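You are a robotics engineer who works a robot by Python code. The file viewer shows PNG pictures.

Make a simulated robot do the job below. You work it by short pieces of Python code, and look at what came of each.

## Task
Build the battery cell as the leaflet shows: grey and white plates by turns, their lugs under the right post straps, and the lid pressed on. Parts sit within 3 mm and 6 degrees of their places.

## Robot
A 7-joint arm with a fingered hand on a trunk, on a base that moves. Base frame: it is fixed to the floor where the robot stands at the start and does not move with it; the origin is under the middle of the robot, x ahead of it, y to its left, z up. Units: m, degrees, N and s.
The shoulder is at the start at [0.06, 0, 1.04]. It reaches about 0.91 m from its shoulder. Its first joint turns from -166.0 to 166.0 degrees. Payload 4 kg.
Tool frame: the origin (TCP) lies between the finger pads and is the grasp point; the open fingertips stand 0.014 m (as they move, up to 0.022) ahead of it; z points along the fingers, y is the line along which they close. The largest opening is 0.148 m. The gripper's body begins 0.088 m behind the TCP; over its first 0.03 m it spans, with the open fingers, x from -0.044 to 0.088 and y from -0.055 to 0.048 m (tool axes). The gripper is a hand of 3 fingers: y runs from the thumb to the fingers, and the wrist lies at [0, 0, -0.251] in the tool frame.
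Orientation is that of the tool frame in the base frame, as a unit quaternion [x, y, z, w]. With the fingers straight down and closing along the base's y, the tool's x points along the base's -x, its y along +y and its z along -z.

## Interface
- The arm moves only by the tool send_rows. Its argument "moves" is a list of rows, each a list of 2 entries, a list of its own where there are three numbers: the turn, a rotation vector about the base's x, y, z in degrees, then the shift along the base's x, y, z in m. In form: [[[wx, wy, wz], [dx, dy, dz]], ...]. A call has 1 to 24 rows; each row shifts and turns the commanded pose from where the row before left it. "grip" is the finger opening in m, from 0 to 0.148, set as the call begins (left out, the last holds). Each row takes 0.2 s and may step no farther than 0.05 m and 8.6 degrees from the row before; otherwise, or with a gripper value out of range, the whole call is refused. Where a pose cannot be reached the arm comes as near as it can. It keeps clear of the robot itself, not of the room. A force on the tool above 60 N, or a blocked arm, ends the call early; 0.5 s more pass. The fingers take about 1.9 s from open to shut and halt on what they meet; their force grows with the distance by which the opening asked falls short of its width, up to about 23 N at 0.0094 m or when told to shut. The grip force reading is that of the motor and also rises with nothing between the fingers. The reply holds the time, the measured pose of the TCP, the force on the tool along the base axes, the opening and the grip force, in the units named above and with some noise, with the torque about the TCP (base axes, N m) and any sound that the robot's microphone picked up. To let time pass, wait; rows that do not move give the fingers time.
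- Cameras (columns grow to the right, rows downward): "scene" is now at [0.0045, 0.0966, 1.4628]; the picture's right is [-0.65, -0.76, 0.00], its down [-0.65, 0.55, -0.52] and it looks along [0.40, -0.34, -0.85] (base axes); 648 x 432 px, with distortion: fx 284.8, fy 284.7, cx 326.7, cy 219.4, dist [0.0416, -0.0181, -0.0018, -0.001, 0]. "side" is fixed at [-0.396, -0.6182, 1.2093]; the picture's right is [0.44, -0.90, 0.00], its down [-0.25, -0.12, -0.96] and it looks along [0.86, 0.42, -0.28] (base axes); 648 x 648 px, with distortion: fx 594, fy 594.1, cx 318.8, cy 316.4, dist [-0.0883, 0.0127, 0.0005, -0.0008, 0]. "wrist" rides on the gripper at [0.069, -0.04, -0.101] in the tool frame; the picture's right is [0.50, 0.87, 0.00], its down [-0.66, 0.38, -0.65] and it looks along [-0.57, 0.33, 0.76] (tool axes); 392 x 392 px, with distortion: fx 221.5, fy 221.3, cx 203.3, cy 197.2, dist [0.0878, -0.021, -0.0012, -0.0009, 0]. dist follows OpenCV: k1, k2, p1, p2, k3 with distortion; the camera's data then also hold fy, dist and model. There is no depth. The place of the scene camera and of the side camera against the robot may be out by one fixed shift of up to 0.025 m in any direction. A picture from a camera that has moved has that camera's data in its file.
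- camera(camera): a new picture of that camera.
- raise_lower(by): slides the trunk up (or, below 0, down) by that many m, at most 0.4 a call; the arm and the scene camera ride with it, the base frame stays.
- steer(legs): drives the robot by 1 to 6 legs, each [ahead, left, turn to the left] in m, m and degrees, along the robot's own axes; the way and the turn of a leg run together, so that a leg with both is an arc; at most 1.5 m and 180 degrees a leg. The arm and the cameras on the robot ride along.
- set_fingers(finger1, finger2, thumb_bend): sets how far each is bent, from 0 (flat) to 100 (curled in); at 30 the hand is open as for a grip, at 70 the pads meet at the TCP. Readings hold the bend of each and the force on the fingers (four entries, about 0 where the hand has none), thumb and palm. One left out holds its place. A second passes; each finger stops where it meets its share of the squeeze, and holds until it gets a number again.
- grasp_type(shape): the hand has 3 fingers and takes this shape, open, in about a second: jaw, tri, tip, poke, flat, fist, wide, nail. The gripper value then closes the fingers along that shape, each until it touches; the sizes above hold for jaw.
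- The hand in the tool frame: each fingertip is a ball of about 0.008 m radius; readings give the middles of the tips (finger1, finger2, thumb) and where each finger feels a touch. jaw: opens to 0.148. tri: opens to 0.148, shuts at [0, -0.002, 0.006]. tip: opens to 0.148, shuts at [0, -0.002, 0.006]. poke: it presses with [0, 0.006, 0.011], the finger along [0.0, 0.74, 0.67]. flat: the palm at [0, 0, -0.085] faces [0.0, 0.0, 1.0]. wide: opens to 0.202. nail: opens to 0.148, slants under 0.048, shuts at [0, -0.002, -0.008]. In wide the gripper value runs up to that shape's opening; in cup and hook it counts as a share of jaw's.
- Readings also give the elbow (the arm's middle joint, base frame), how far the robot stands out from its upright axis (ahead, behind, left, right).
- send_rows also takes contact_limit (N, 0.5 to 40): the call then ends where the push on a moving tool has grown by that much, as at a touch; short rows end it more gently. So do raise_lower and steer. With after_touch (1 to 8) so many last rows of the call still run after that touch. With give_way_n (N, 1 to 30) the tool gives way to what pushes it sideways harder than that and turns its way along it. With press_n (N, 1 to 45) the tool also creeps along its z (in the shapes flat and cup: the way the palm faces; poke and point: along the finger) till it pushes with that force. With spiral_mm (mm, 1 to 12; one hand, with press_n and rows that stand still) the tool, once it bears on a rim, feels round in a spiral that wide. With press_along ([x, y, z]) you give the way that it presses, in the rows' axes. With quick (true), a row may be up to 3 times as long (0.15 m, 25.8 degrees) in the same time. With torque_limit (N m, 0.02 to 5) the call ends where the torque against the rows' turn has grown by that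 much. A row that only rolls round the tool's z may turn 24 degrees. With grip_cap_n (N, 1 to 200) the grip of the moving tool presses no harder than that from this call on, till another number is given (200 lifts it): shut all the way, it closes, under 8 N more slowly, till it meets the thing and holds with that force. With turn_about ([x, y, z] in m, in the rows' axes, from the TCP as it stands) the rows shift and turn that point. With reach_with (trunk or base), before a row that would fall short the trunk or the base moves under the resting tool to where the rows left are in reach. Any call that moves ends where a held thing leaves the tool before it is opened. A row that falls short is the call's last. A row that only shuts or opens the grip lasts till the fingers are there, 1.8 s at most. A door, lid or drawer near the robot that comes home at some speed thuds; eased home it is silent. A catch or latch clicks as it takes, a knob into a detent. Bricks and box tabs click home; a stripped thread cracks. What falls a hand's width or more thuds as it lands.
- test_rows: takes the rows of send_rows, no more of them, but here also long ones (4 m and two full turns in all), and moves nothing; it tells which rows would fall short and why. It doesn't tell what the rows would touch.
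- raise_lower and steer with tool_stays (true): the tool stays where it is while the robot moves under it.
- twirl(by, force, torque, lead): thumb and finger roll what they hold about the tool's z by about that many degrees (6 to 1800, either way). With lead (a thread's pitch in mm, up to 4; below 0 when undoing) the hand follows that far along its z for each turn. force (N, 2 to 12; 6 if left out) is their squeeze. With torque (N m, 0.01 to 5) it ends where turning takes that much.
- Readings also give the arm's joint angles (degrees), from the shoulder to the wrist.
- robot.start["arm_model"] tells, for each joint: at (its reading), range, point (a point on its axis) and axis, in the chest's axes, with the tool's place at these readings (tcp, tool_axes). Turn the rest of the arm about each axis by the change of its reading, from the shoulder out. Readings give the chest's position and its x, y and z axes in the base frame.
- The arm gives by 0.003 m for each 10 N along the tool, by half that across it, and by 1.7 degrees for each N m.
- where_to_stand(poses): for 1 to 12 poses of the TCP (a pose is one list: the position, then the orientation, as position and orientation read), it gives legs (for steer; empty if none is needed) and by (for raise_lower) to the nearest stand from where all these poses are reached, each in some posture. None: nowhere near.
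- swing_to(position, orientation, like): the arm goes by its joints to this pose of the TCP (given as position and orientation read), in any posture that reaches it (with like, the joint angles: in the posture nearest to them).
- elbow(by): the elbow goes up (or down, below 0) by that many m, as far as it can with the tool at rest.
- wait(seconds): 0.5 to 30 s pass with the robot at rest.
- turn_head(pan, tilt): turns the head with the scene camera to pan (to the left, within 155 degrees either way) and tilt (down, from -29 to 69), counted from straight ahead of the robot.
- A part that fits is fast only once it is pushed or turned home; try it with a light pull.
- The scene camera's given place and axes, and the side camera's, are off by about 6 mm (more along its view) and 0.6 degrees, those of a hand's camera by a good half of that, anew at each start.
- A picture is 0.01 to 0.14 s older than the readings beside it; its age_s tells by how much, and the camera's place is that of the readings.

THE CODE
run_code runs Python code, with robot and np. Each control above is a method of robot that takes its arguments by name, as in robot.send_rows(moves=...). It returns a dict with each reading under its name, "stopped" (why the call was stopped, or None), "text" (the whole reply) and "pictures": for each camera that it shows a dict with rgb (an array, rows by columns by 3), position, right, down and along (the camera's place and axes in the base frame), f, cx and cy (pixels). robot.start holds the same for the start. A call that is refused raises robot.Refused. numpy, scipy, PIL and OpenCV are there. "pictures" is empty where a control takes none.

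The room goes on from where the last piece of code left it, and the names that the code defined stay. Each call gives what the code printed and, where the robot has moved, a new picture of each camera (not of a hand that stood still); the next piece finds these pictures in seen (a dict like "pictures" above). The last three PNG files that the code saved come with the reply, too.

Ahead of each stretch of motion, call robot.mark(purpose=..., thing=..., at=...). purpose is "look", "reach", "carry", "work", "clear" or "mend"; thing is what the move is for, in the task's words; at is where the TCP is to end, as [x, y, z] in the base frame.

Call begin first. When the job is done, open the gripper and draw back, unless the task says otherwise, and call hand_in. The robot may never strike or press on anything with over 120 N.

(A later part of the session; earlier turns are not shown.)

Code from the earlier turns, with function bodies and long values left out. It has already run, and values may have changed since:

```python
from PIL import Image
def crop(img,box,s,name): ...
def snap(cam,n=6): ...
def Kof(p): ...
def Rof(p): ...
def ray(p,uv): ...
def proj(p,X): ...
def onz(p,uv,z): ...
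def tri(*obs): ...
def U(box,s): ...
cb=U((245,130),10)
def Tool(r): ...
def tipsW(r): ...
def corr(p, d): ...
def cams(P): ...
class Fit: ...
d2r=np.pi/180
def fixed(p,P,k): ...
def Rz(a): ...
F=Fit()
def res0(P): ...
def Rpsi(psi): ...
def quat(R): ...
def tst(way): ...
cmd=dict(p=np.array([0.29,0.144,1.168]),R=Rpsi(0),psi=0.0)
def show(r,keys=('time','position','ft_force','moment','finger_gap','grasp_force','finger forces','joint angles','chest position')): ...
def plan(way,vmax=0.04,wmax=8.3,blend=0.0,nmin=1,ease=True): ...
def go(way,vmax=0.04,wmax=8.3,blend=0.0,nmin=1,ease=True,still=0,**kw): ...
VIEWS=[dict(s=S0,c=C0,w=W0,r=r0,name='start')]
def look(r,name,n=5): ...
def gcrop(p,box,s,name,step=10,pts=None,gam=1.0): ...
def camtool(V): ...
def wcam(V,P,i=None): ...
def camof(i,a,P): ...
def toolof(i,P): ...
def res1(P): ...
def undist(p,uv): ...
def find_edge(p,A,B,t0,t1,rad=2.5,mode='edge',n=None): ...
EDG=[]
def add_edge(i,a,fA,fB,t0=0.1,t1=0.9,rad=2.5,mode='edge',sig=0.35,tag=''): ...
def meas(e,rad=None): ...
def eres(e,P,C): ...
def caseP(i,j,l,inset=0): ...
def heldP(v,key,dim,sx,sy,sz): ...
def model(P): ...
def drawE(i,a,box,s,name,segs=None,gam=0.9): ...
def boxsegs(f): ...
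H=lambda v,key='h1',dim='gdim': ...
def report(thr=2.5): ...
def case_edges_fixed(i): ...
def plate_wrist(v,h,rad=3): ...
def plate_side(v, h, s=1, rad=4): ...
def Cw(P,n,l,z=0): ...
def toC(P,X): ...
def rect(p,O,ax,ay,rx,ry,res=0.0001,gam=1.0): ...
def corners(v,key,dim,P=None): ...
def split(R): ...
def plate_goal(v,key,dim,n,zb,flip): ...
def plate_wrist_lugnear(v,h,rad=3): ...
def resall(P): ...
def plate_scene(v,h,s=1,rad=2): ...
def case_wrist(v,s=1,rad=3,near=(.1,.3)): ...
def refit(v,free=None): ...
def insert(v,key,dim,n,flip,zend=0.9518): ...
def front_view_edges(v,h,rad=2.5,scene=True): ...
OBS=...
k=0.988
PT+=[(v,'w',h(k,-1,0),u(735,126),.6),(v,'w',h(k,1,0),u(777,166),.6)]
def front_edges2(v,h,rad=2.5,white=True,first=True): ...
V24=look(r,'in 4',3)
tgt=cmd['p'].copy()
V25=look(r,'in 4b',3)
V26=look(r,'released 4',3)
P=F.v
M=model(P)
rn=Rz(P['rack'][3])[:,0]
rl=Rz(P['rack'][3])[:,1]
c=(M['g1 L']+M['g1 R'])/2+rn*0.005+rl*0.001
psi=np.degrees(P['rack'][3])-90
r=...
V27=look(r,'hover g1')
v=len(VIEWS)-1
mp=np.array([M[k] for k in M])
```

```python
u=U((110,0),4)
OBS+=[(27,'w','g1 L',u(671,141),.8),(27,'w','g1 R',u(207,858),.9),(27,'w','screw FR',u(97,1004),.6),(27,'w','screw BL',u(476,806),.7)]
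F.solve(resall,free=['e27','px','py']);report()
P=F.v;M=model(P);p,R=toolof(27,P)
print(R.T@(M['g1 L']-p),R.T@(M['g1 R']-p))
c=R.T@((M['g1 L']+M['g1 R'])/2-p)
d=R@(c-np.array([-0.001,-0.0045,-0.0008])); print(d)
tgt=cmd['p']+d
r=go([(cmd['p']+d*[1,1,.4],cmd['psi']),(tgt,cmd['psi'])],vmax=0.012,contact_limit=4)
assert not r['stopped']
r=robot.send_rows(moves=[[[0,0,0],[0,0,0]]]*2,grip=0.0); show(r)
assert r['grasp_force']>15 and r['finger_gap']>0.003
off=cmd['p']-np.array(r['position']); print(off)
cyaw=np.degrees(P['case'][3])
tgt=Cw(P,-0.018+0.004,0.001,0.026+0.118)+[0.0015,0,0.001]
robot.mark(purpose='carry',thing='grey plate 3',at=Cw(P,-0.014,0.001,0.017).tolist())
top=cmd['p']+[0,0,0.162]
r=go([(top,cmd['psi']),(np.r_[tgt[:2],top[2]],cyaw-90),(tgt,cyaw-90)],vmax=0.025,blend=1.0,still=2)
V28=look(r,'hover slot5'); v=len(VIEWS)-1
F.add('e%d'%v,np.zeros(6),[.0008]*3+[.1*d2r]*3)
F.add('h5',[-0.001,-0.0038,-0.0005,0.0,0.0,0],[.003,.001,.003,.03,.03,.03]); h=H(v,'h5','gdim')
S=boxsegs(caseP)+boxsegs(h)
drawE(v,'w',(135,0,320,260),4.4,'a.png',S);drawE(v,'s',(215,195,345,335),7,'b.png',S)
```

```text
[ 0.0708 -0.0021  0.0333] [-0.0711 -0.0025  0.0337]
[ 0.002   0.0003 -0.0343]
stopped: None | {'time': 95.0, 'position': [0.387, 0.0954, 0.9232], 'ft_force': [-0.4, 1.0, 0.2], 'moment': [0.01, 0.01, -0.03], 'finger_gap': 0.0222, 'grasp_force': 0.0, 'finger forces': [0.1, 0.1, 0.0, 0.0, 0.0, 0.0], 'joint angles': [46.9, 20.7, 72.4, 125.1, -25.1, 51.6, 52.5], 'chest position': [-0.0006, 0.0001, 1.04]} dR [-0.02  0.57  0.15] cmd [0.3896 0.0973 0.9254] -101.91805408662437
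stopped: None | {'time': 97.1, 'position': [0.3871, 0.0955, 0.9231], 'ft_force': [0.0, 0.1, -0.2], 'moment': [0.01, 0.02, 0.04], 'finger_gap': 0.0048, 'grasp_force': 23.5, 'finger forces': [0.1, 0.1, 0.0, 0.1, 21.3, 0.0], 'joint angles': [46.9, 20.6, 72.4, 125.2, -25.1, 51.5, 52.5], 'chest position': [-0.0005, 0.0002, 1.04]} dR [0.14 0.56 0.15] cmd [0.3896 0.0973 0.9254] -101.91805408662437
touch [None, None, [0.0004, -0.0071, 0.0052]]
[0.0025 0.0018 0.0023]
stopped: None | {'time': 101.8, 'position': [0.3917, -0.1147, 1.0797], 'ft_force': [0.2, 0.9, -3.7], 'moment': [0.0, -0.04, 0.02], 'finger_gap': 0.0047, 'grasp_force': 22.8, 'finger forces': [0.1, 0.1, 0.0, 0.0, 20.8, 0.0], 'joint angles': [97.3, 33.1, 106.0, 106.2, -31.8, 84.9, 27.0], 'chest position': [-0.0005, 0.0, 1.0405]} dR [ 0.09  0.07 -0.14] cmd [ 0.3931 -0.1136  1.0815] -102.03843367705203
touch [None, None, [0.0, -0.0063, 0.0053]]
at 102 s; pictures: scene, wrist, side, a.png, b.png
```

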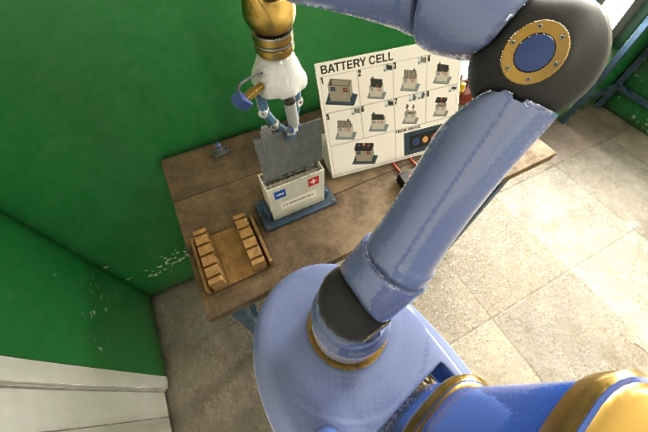

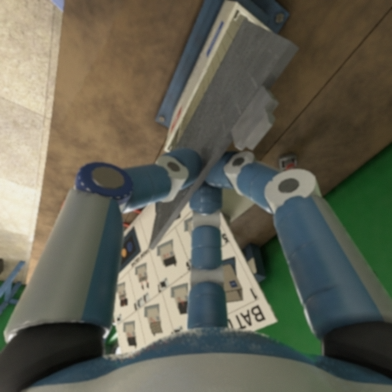

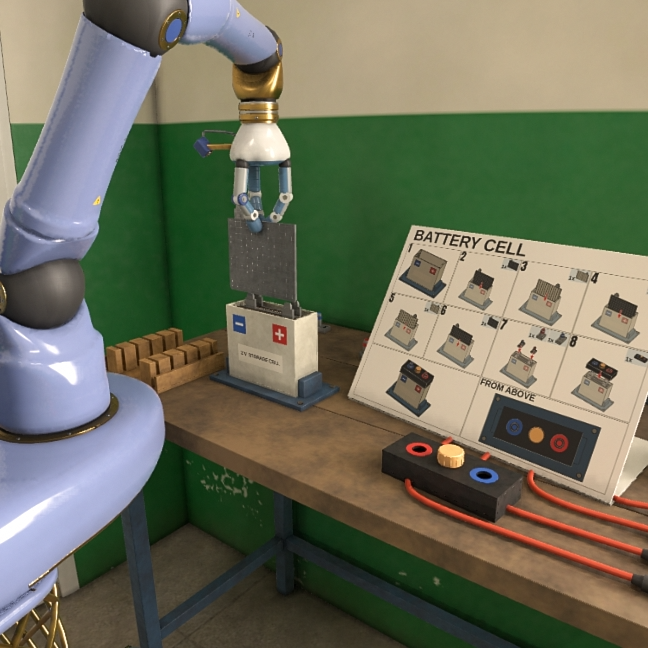

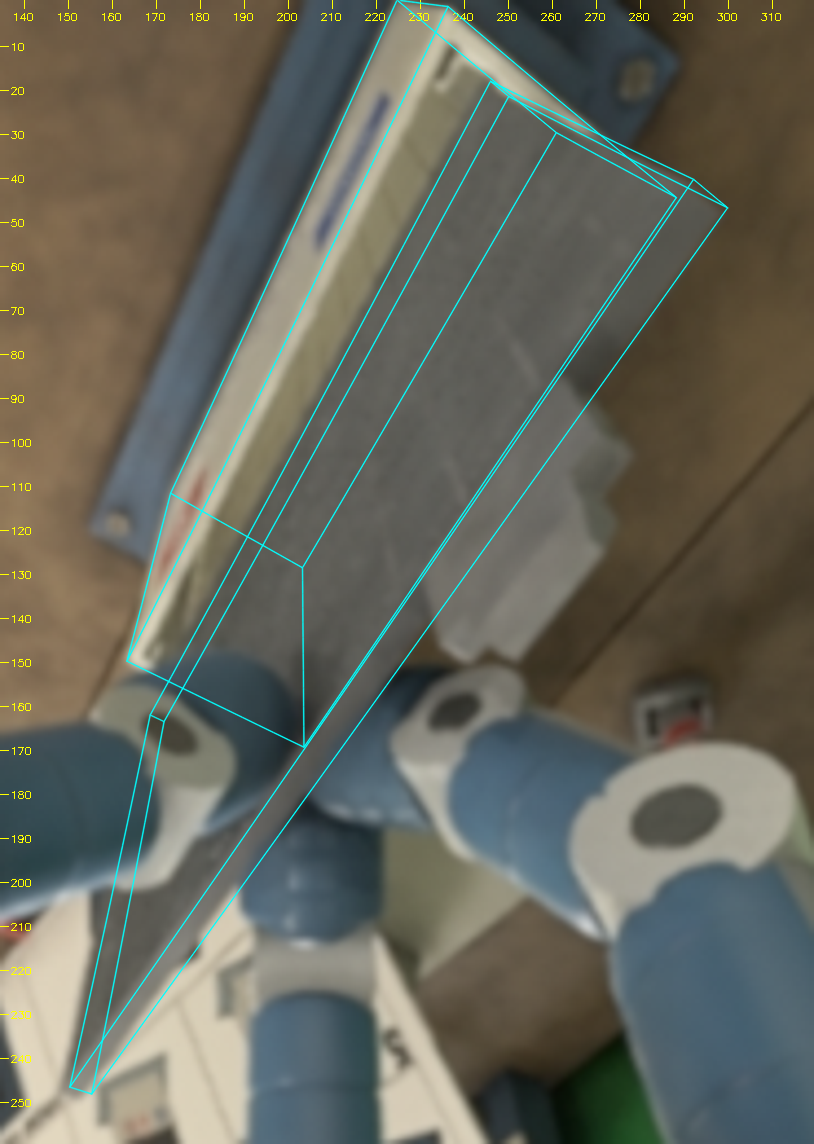

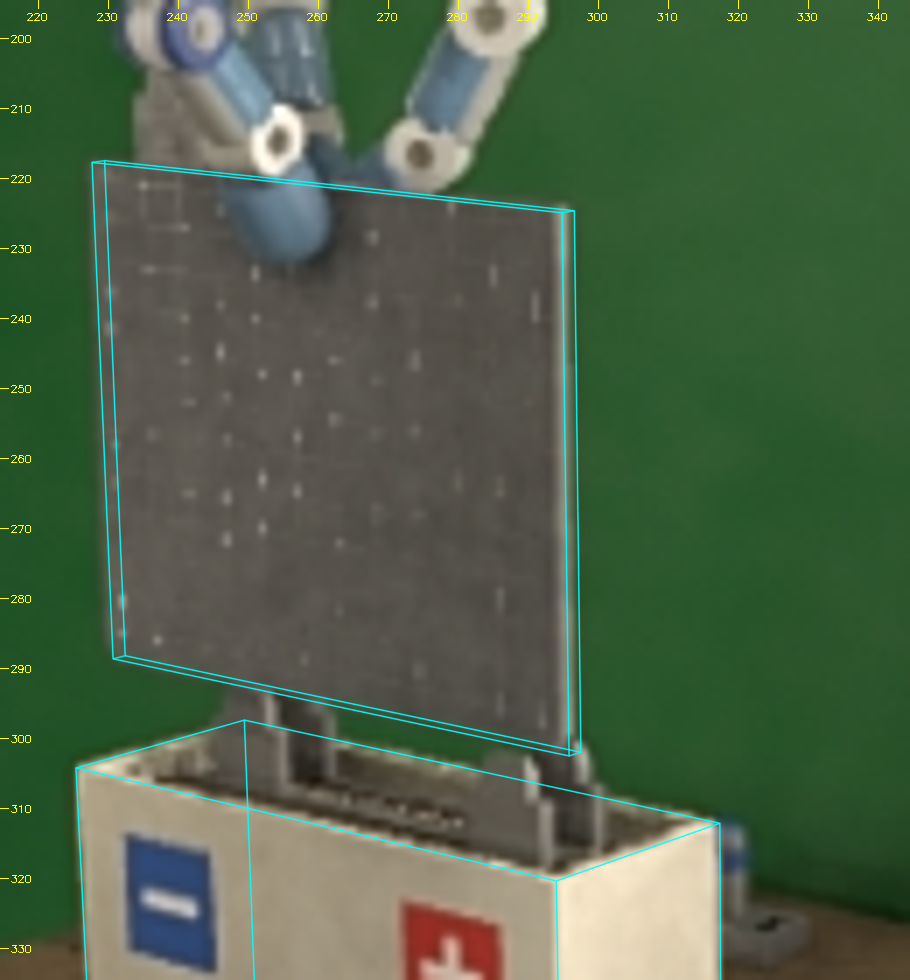

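```python
u=U((135,0),4.4)
PT+=[(v,'w',h(k,1,0),u(722,213),.8)]
OBS.append((v,'w','screw BL',u(636,77),.6));OBS.append((v,'w','screw FR',u(118,523),.6))
def front_edges3(v,h,first=True,rad=2.5):
    front_edges2(v,h,rad,first=first)
    EDG[:]=[e for e in EDG if not(e['i']==v and e['tag']=='top l')]
    add_edge(v,'s',h(1,1,0),h(-1,1,0),.7,.88,tag='top r2',rad=rad)
    add_edge(v,'w',h(1,1,0),h(-1,1,0),.7,.97,tag='top fing far',rad=rad)
    add_edge(v,'w',h(-k,-1,0),h(-k,-1,1),.02,.3,tag='far v',rad=rad)
    add_edge(v,'w',caseP(-1,1,0),caseP(1,1,0),.1,.4,tag='near top',rad=rad)
front_edges3(v,h)
refit(v);print(F.v['h5'],F.v['e%d'%v]);corners(v,'h5','gdim')
g=plate_goal(v,'h5','gdim',-0.018,0.003,-1); print(g,cmd['p'])
assert np.linalg.norm(g[0][:2]-cmd['p'][:2])<0.005
r=go([g],nmin=4,still=2)
V29=look(r,'aligned 5'); v=len(VIEWS)-1; F.add('e%d'%v,np.zeros(6),[.0008]*3+[.1*d2r]*3)
h=H(v,'h5','gdim'); front_edges3(v,h,first=False)
refit(v);print(F.v['h5'],F.v['e%d'%v]);corners(v,'h5','gdim')
drawE(v,'w',(135,0,320,260),4.4,'a.png',boxsegs(h));drawE(v,'s',(215,205,345,335),7,'b.png')
```

```text
cost 146.33808005225953 132.53030230043248
[-0.0008 -0.0048 -0.0017  0.0074 -0.0047  0.0071] [-0.      0.0002 -0.0002 -0.0001  0.     -0.0005]
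top [array([-19.2, -72.3, 145.1]), array([-17.7,  71.1, 144.6])]
bottom [array([-20.3, -72.7,  27. ]), array([-18.8,  70.7,  26.5])]
(array([ 0.3937, -0.1131,  1.0577]), np.float64(-101.43524513968651), array([ 0.0957, -0.5476, -0.    ])) [ 0.3931 -0.1136  1.0815]
stopped: None | {'time': 103.1, 'position': [0.3916, -0.1123, 1.0559], 'ft_force': [-0.4, 0.0, -2.6], 'moment': [0.02, 0.01, -0.01], 'finger_gap': 0.0047, 'grasp_force': 23.4, 'finger forces': [0.0, 0.0, 0.0, 0.1, 20.8, 0.0], 'joint angles': [96.5, 33.6, 104.0, 109.4, -32.9, 81.3, 27.5], 'chest position': [-0.0005, 0.0, 1.0405]} dR [-0.09  0.55 -0.33] cmd [ 0.3937 -0.1131  1.0577] -101.43524513968651
touch [None, None, [0.0006, -0.0072, 0.005]]
cost 159.39006752750885 145.13214291249585
edge 29 w rim in [ 0.4 -0.  -0.1 -0.  -0.3  0.1  0.1 -0.2 -0.2 -1.1 -0.8]
[-0.0008 -0.0048 -0.0023  0.0069 -0.0047  0.0063] [ 0.001  -0.0004  0.0005  0.0006  0.001  -0.0002]
top [array([-18.1, -70.4, 122.6]), array([-17.7,  73. , 122. ])]
bottom [array([-19. , -71. ,   4.5]), array([-18.7,  72.5,   3.9])]
at 103 s; pictures: scene, wrist, side, a.png, b.png
```

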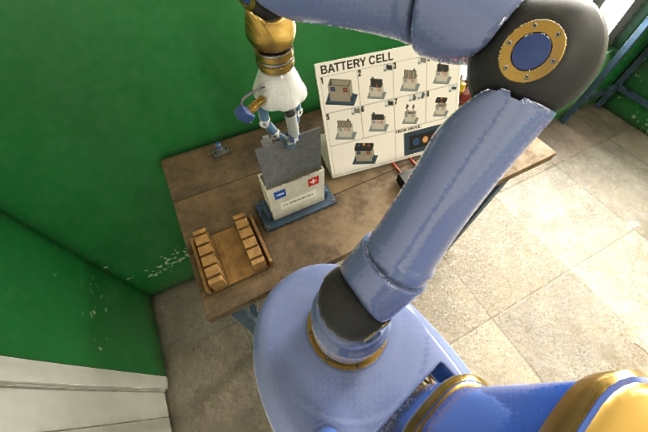

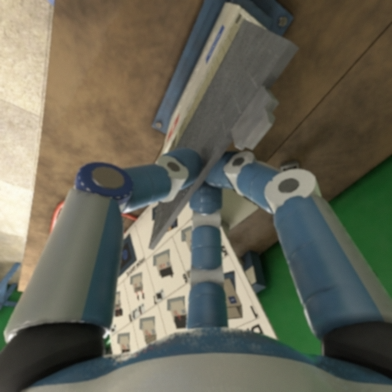

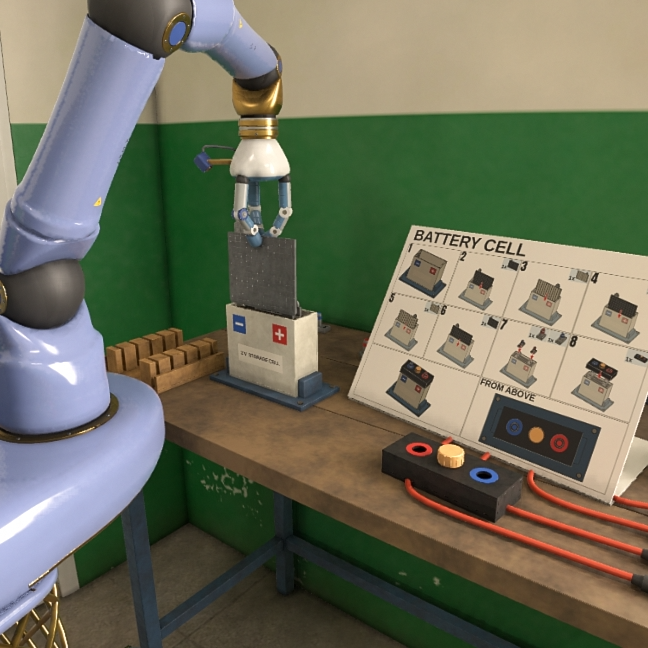

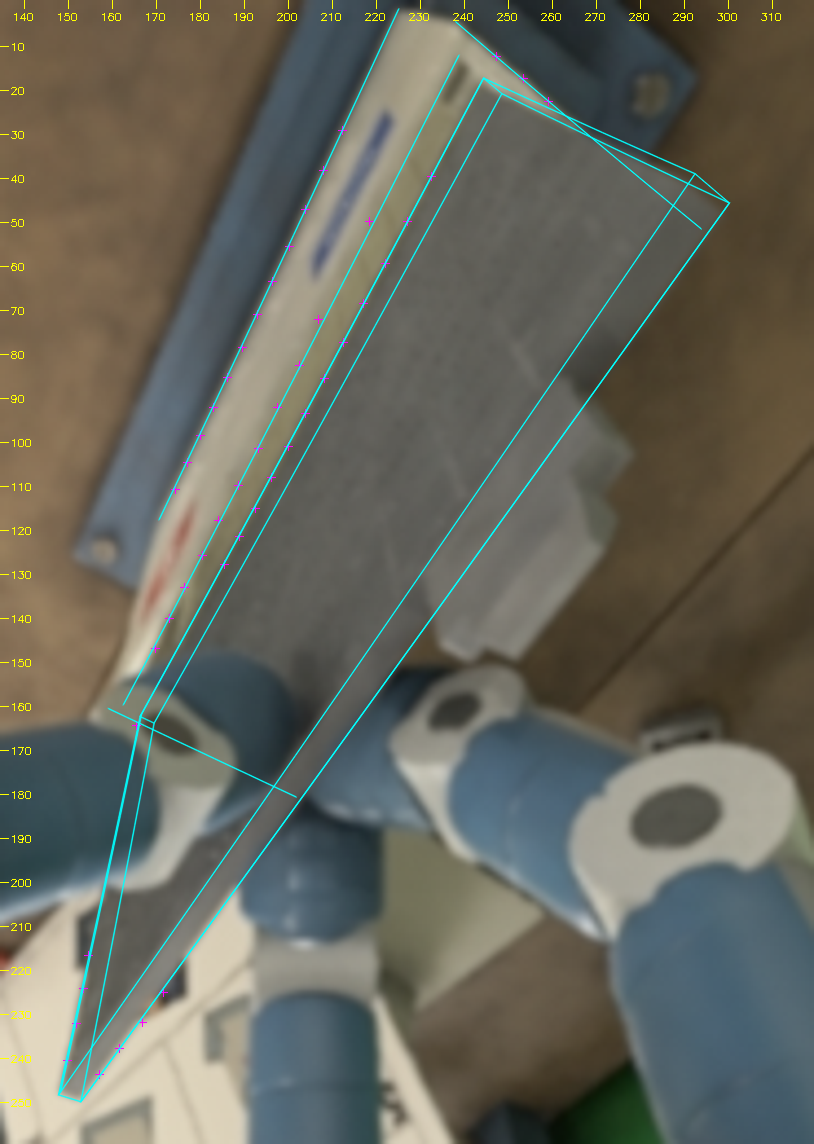

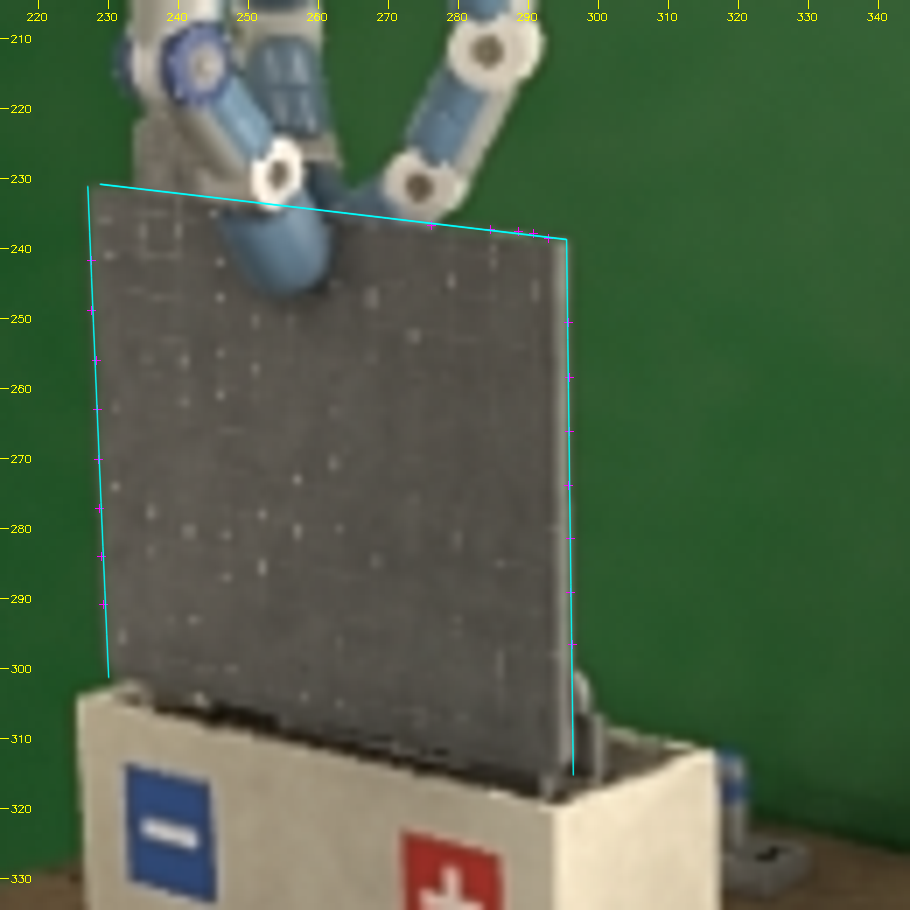

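```python
_pg=plate_goal
def plate_goal(v,key,dim,n,zb,flip):
    p,psi,t=_pg(v,key,dim,n,zb,flip); return p+Rz(F.v['case'][3])[:,1]*0.0005,psi,t*0.5+cmd['tilt']*0.5
r=insert(29,'h5','gdim',-0.018,-1,zend=0.954)
V30=look(r,'in 5',3)
gcrop(V30['w'],(110,0,392,280),3,'a.png',gam=0.9)
if not r['stopped'] and r['mean force'][2]<-2:
    robot.mark(purpose='clear',thing='grey plate 3',at=(cmd['p']+[0,0,.04]).tolist())
    r=robot.send_rows(moves=[[[0,0,0],[0,0,0]]],grip=0.0135); show(r)
    V31=look(r,'released 5',5); gcrop(V31['w'],(110,0,392,280),4,'b.png',gam=0.9)
```

```text
(array([ 0.3935, -0.1138,  1.0556]), np.float64(-101.30627855951195), array([ 0.1726, -0.7969,  0.    ]))
stopped: None | {'time': 108.2, 'position': [0.392, -0.1153, 0.9522], 'ft_force': [-0.6, 0.5, -3.0], 'moment': [0.02, -0.01, -0.03], 'finger_gap': 0.0047, 'grasp_force': 23.3, 'finger forces': [0.1, 0.0, 0.1, 0.0, 20.8, 0.0], 'joint angles': [90.6, 36.5, 91.4, 121.9, -41.0, 65.0, 32.1], 'chest position': [-0.0001, -0.0002, 1.0403]} dR [-0.16  0.06  0.02] cmd [ 0.3935 -0.1138  0.954 ] -101.30627855951195
touch [None, None, [-0.0003, -0.0067, 0.0052]]
[0.14, -0.05, -3.2]
stopped: None | {'time': 109.3, 'position': [0.3914, -0.1144, 0.9535], 'ft_force': [0.5, 0.1, 0.1], 'moment': [0.02, -0.02, 0.02], 'finger_gap': 0.0132, 'grasp_force': 0.1, 'finger forces': [0.1, 0.0, 0.0, 0.0, 0.0, 0.1], 'joint angles': [90.6, 36.5, 91.5, 121.8, -41.0, 65.1, 32.0], 'chest position': [-0.0003, -0.0002, 1.0403]} dR [-0.24  0.15  0.02] cmd [ 0.3935 -0.1138  0.954 ] -101.30627855951195
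at 109 s; pictures: scene, wrist, side, a.png, b.png
```

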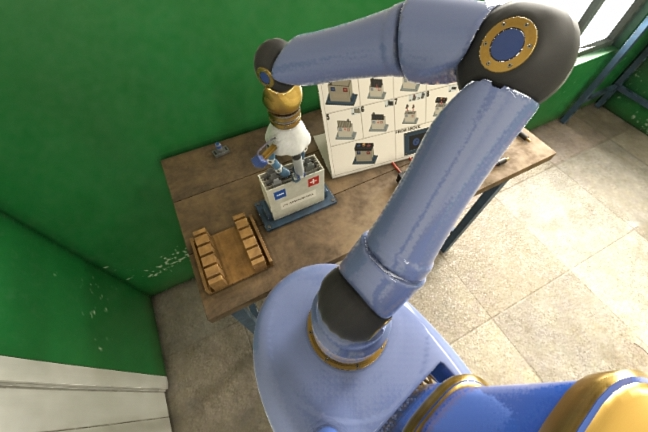

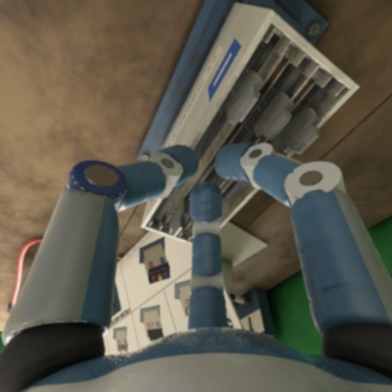

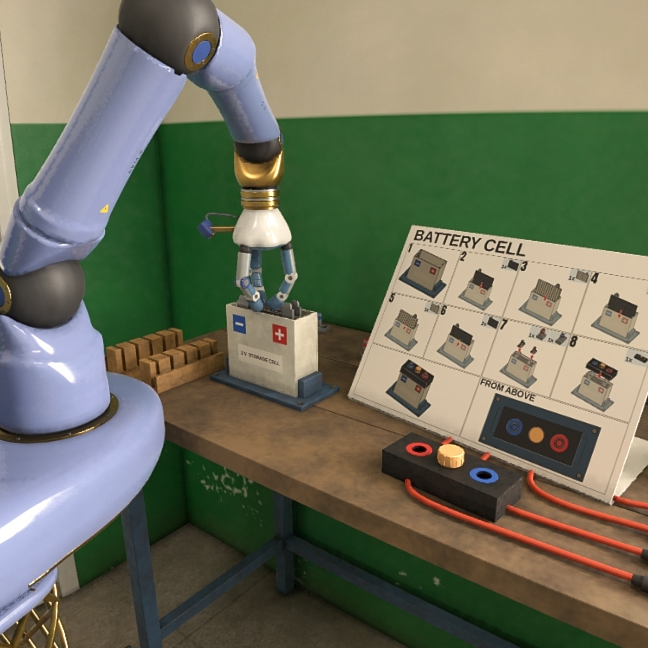

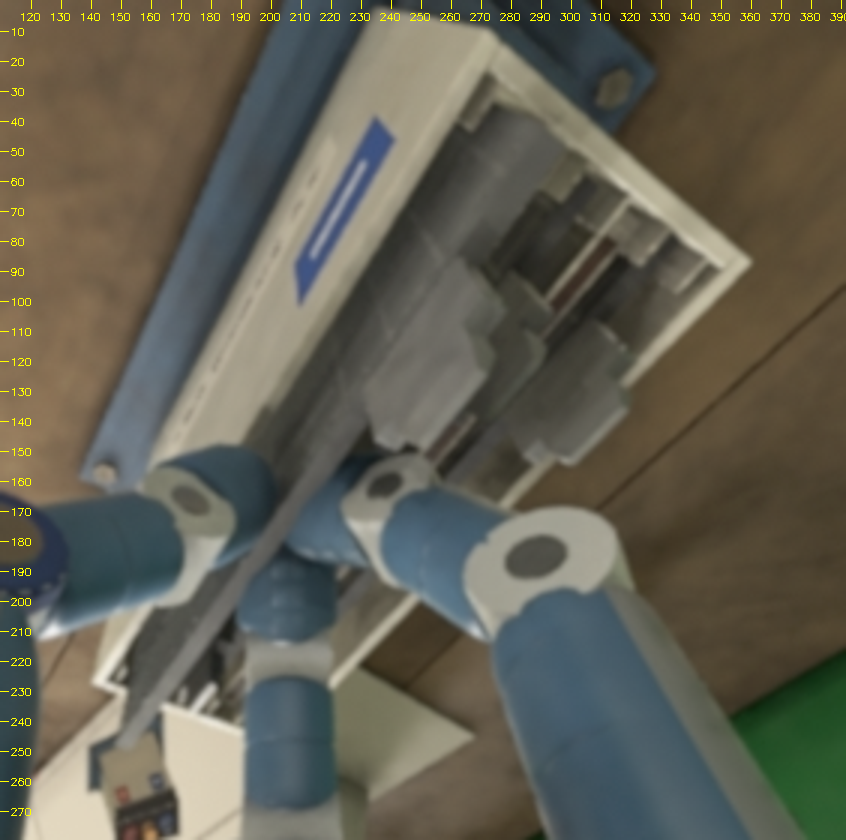

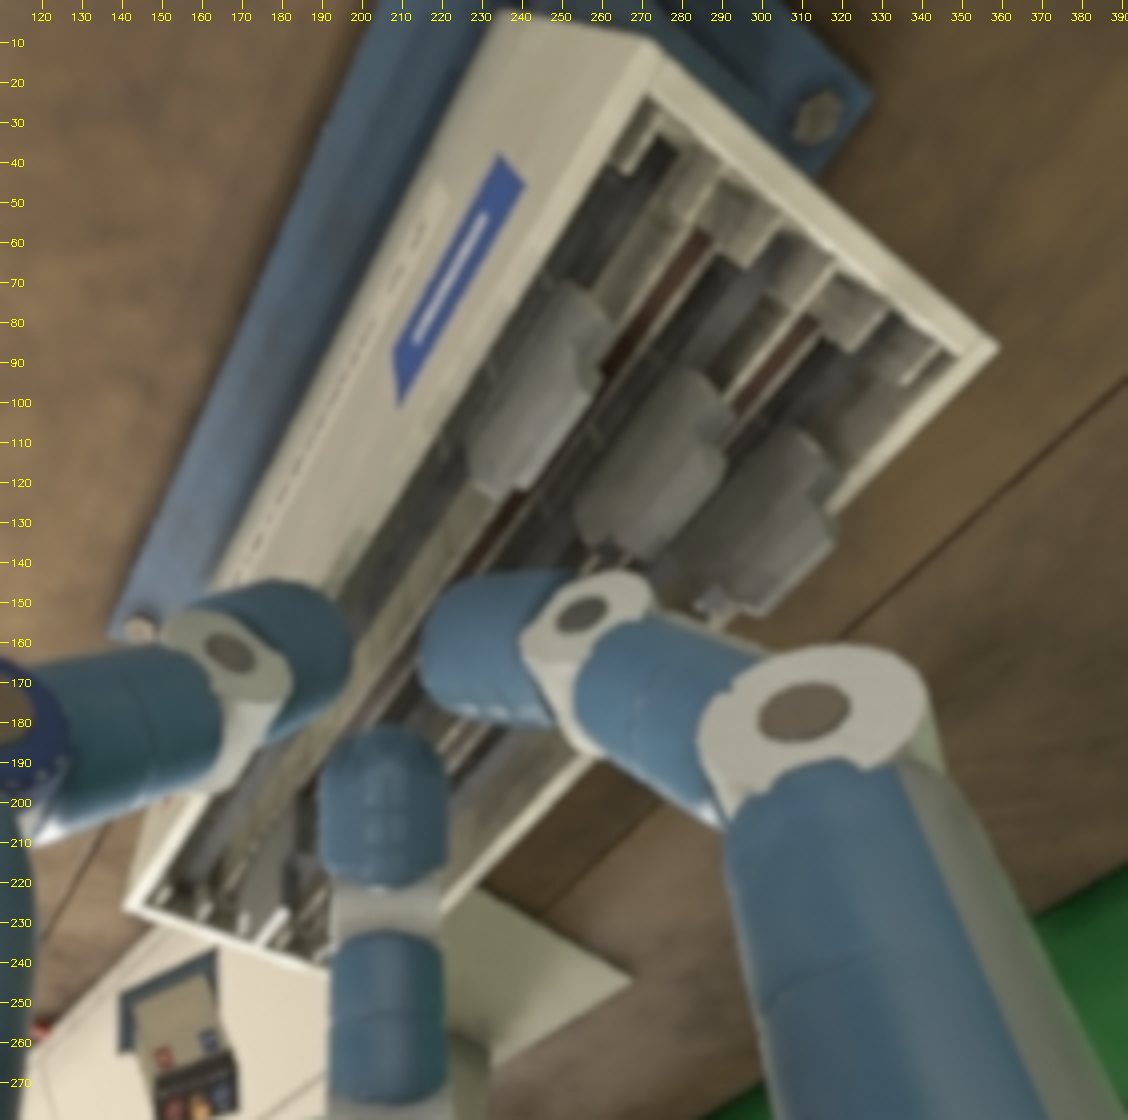

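```python
def tile(items,name):
    ims=[]
    for p,box,s in items:
        gcrop(p,box,s,'t.png',gam=0.75); ims.append(np.array(Image.open('t.png')))
    Hh=max(i.shape[0] for i in ims); ims=[np.pad(i,((0,Hh-i.shape[0]),(0,0),(0,0))) for i in ims]
    import os; os.remove('t.png')
    Image.fromarray(np.concatenate(ims,1)).save(name)
tile([(VIEWS[8]['w'],(255,272,295,312),10),(VIEWS[20]['w'],(245,265,285,305),10),(VIEWS[27]['w'],(232,262,272,302),10)],'a.png')
tile([(VIEWS[16]['w'],(260,142,300,182),10),(VIEWS[22]['w'],(267,142,307,182),10),(VIEWS[0]['c'],(264,128,304,168),10)],'b.png')
tile([(VIEWS[0]['c'],(200,130,240,170),10),(VIEWS[0]['s'],(305,302,345,342),10),(VIEWS[0]['s'],(345,325,385,365),10)],'c.png')
```

```text
at 109 s; pictures: a.png, b.png, c.png
```

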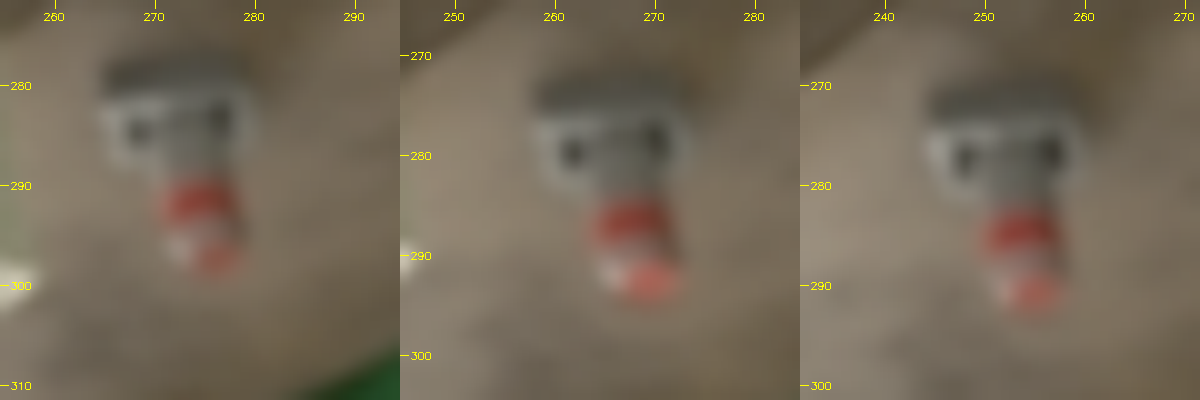

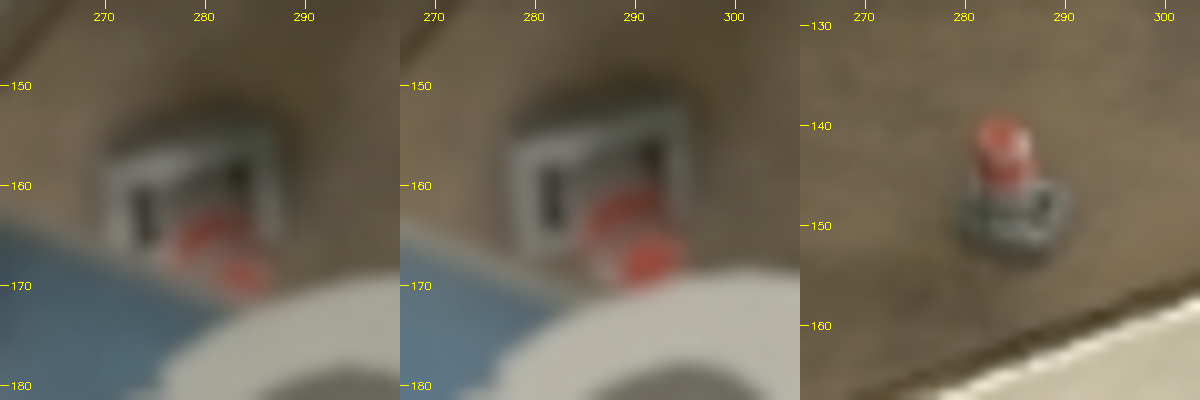

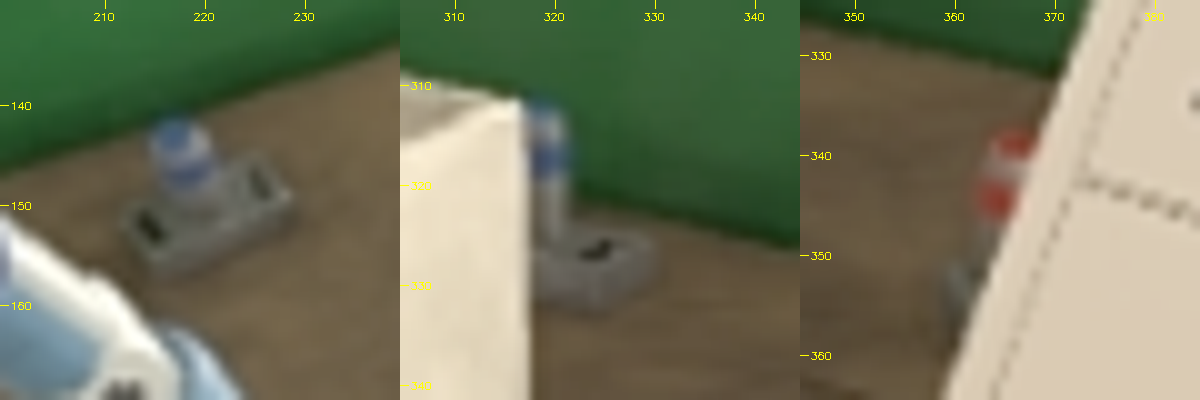

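```python
P=F.v
def T(box,x0,s=10): return lambda X,Y:(box[0]+(X-x0)/s-.5,box[1]+Y/s-.5)
w8=T((255,272),0);w20=T((245,265),400);w27=T((232,262),800);w16=T((260,142),0);w22=T((267,142),400);c0r=T((264,128),800);c0b=T((200,130),0);s0b=T((305,302),400);s0r=T((345,325),800)
C=lambda i,a:camof(i,a,F.v)
print('red top',tri((C(8,'w'),w8(215,259)),(C(20,'w'),w20(650,283)),(C(27,'w'),w27(1036,294)),(C(16,'w'),w16(241,275)),(C(22,'w'),w22(649,263)),(C(0,'c'),c0r(999,135)),(C(0,'s'),s0r(1014,141))))
sA=tri((C(8,'w'),w8(138,132)),(C(20,'w'),w20(573,153)),(C(27,'w'),w27(965,159)),(C(16,'w'),w16(143,218)),(C(22,'w'),w22(552,198)),(C(0,'c'),c0r(1046,205)));print('slot A',sA)
zs=sA[0][2]
sB=tri((C(8,'w'),w8(221,117)),(C(20,'w'),w20(657,139)),(C(27,'w'),w27(1053,152)),(C(16,'w'),w16(240,187)),(C(22,'w'),w22(654,166)));print('slot B',sB,onz(C(22,'w'),w22(654,166),zs),onz(C(22,'w'),w22(552,198),zs))
print('corners',[onz(C(22,'w'),w22(*q),zs) for q in [(510,140),(686,100),(522,266)]])
print('blue top',tri((C(0,'c'),c0b(174,133)),(C(0,'s'),s0b(541,107))))
bA=tri((C(0,'c'),c0b(263,183)),(C(0,'s'),s0b(597,248)));print('blue slot R',bA,onz(C(0,'c'),c0b(263,183),zs),onz(C(0,'c'),c0b(150,228),zs))
zt=P['case'][2]-P['cdim'][2]-0.008
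print('table back',[onz(C(0,'c'),uv,0.803) for uv in [(163,159),(240,134.5),(298,116)]])
print('leaflet BL',tri((C(0,'c'),cb(873,485)),(C(0,'s'),(348,398))), 'TL',tri((C(4,'c'),(314,64)),(C(0,'s'),(411.5,225))), 'rear', onz(C(0,'c'),cb(681,62),0.803))
gcrop(VIEWS[10]['c'],(140,40,480,240),3.3,'a.png')
gcrop(VIEWS[14]['c'],(140,40,480,240),3.3,'b.png')
```

```text
red top (array([ 0.5925, -0.2118,  0.8403]), [0.0006827982409515204, 4.636512892256935e-05, 0.0011495072752526069, 0.001817887386599676, 0.0006245241098612968, 0.0015336319643488132, 0.00014455131148538285])
slot A (array([ 0.5872, -0.2209,  0.8087]), [0.0008504150190232758, 0.0002132997876710355, 0.00039653977870513407, 0.0013197976809436877, 0.0010032022087984435, 0.0023892780914175227])
slot B (array([ 0.5998, -0.207 ,  0.8108]), [0.0009456341622592881, 0.00042737208978706, 0.0014911536511616147, 0.0008016798610073846, 9.646426598531361e-05]) [ 0.6011 -0.208   0.8087] [ 0.5866 -0.2198  0.8087]
corners [array([ 0.5724, -0.211 ,  0.8087]), array([ 0.5988, -0.1941,  0.8087]), array([ 0.5893, -0.2352,  0.8087])]
blue top (array([ 0.7119, -0.0525,  0.8403]), [0.0008932339297390522, 0.0008932339297391738])
blue slot R (array([ 0.7053, -0.0698,  0.8133]), [1.1366398112846311e-05, 1.136639811286678e-05]) [ 0.7102 -0.0711  0.8087] [ 0.7146 -0.0343  0.8087]
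table back [array([0.7915, 0.0993, 0.803 ]), array([ 0.7412, -0.139 ,  0.803 ]), array([ 0.6965, -0.343 ,  0.803 ])]
leaflet BL (array([ 0.4103, -0.2559,  0.802 ]), [0.000435224692614315, 0.00043522469261423447]) TL (array([ 0.5475, -0.3062,  1.0646]), [0.0007677751996303482, 0.0007677751996301071]) rear [ 0.588  -0.3224  0.803 ]
at 109 s; pictures: a.png, b.png
```

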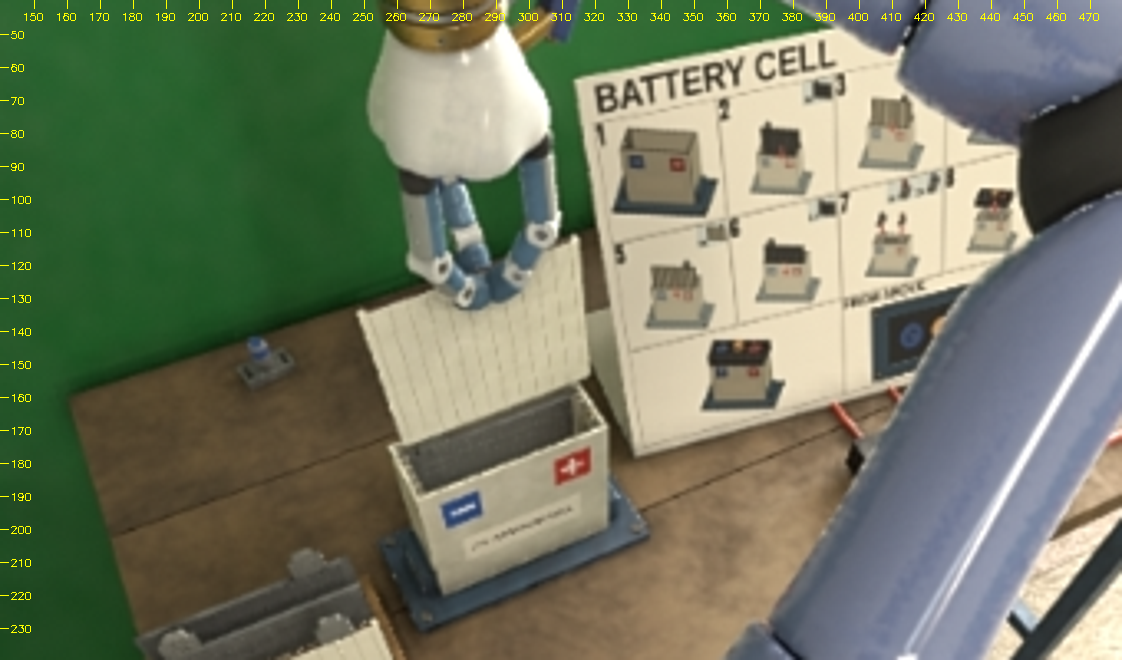

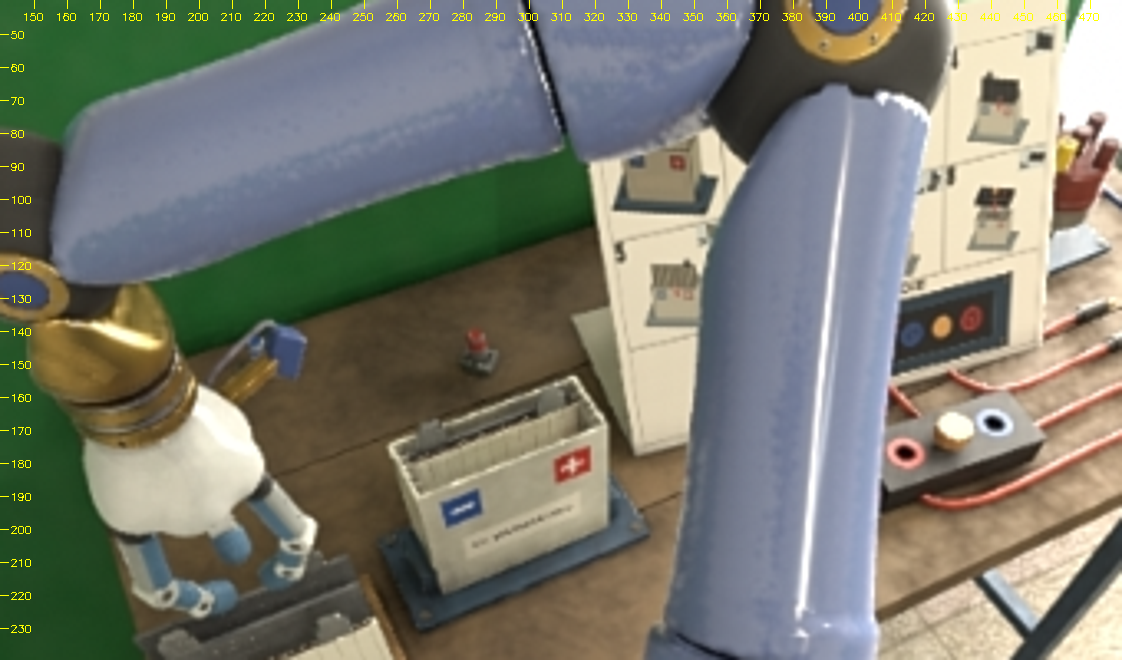

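```python
gcrop(VIEWS[28]['c'],(120,250,230,340),8,'a.png',gam=0.6)
gcrop(VIEWS[28]['s'],(140,90,420,360),4,'b.png',gam=0.6)
gcrop(VIEWS[28]['s'],(160,480,480,648),3.5,'c.png',gam=0.5)
```

```text
at 109 s; pictures: a.png, b.png, c.png
```

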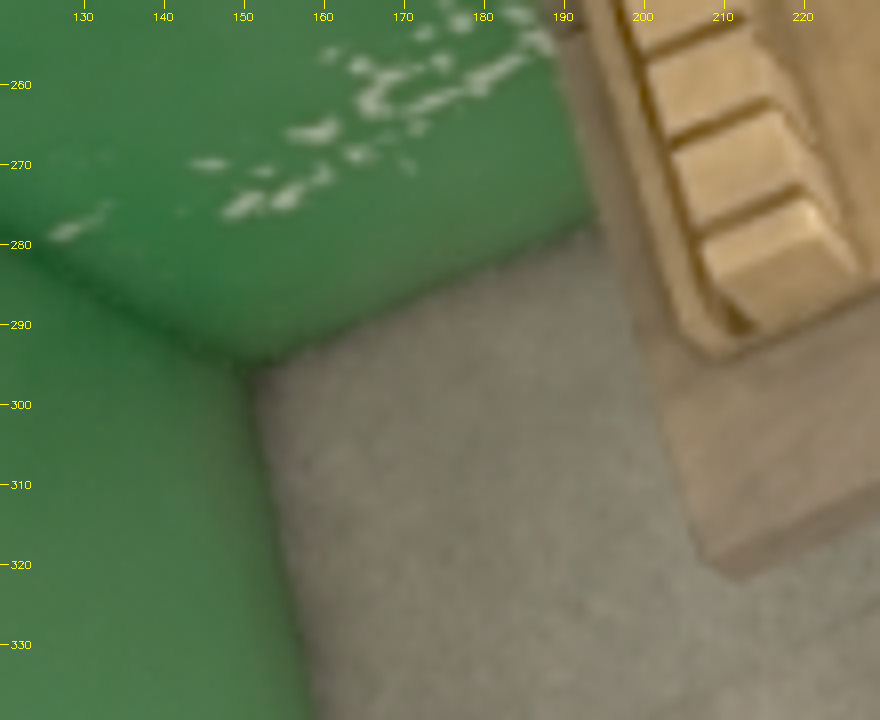

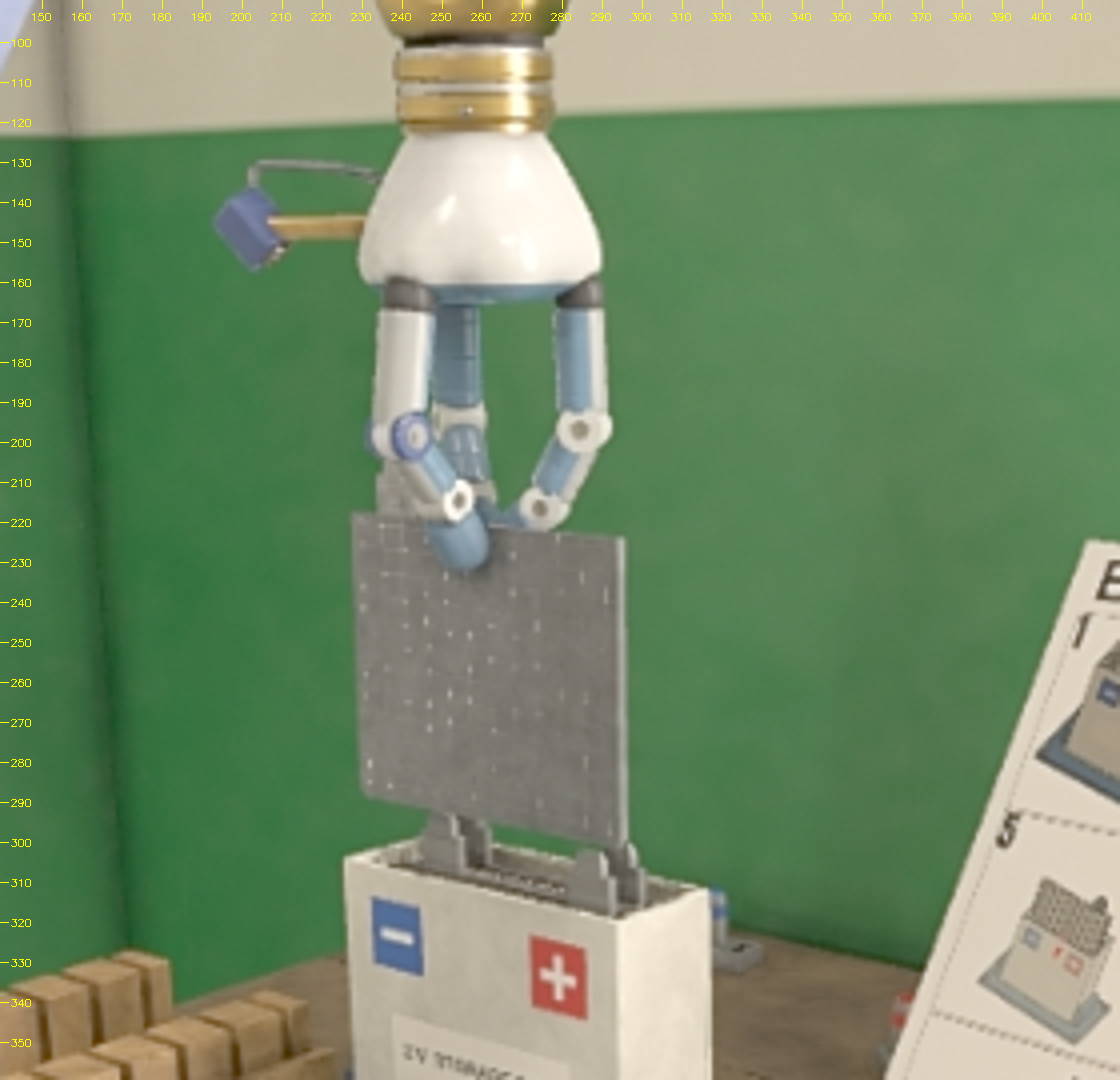

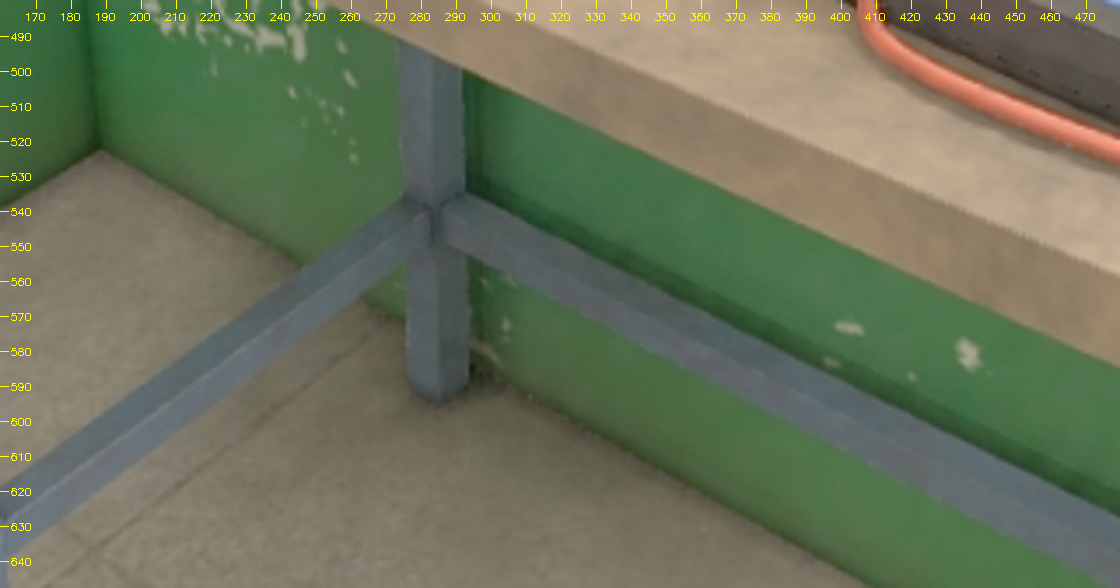

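```python
nrm=Rz(P['case'][3])[:,0]; lat=Rz(P['case'][3])[:,1]
ua=U((120,250),8);uc=U((160,480),3.5)
for X in [onz(C(28,'c'),ua(250,370),0),onz(C(28,'c'),ua(596,225),0),onz(C(28,'s'),uc(100,149),0),onz(C(28,'s'),uc(860,583),0),onz(C(28,'s'),uc(300,268),0),tri((C(28,'c'),ua(250,370)),(C(28,'s'),uc(100,149)))[0]]: print(X,X@nrm)
print('table edge',np.array([0.7412,-0.139,0])@nrm,'blue',np.array([0.712,-0.0525,0])@nrm)
def tway(way):
    rows,_=plan(way,vmax=0.3,wmax=60,ease=False); return robot.test_rows(moves=rows)['text']
tb=-10*lat
print(tway([(cmd['p']+[0,0,.06],-101),([.70,-.05,.95],-37,tb),([.712,-.0525,.83],-37,tb),([.70,-.05,1.0],-37,tb),([.414,-.073,1.0],-132,Rz(-95*d2r)@tb),([.414,-.073,.975],-132,Rz(-95*d2r)@tb)]))
```

```text
[0.8971 0.5118 0.    ] 0.77102174120026
[0.8487 0.3026 0.    ] 0.76716003498992
[0.898  0.5233 0.    ] 0.7694300355964002
[ 0.7256 -0.2846  0.    ] 0.7689815408572226
[0.8404 0.2619 0.    ] 0.7675191368461729
[0.8856 0.5091 0.0144] 0.7602569899448295
table edge 0.7538999998480609 blue 0.7073419607791483
every row is in reach
fingertips at the last pose, as now bent (base frame): [[0.426, -0.069, 0.966], [0.41, -0.087, 0.969], [0.401, -0.064, 0.966]]
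at 109 s; pictures: scene, wrist, side
```

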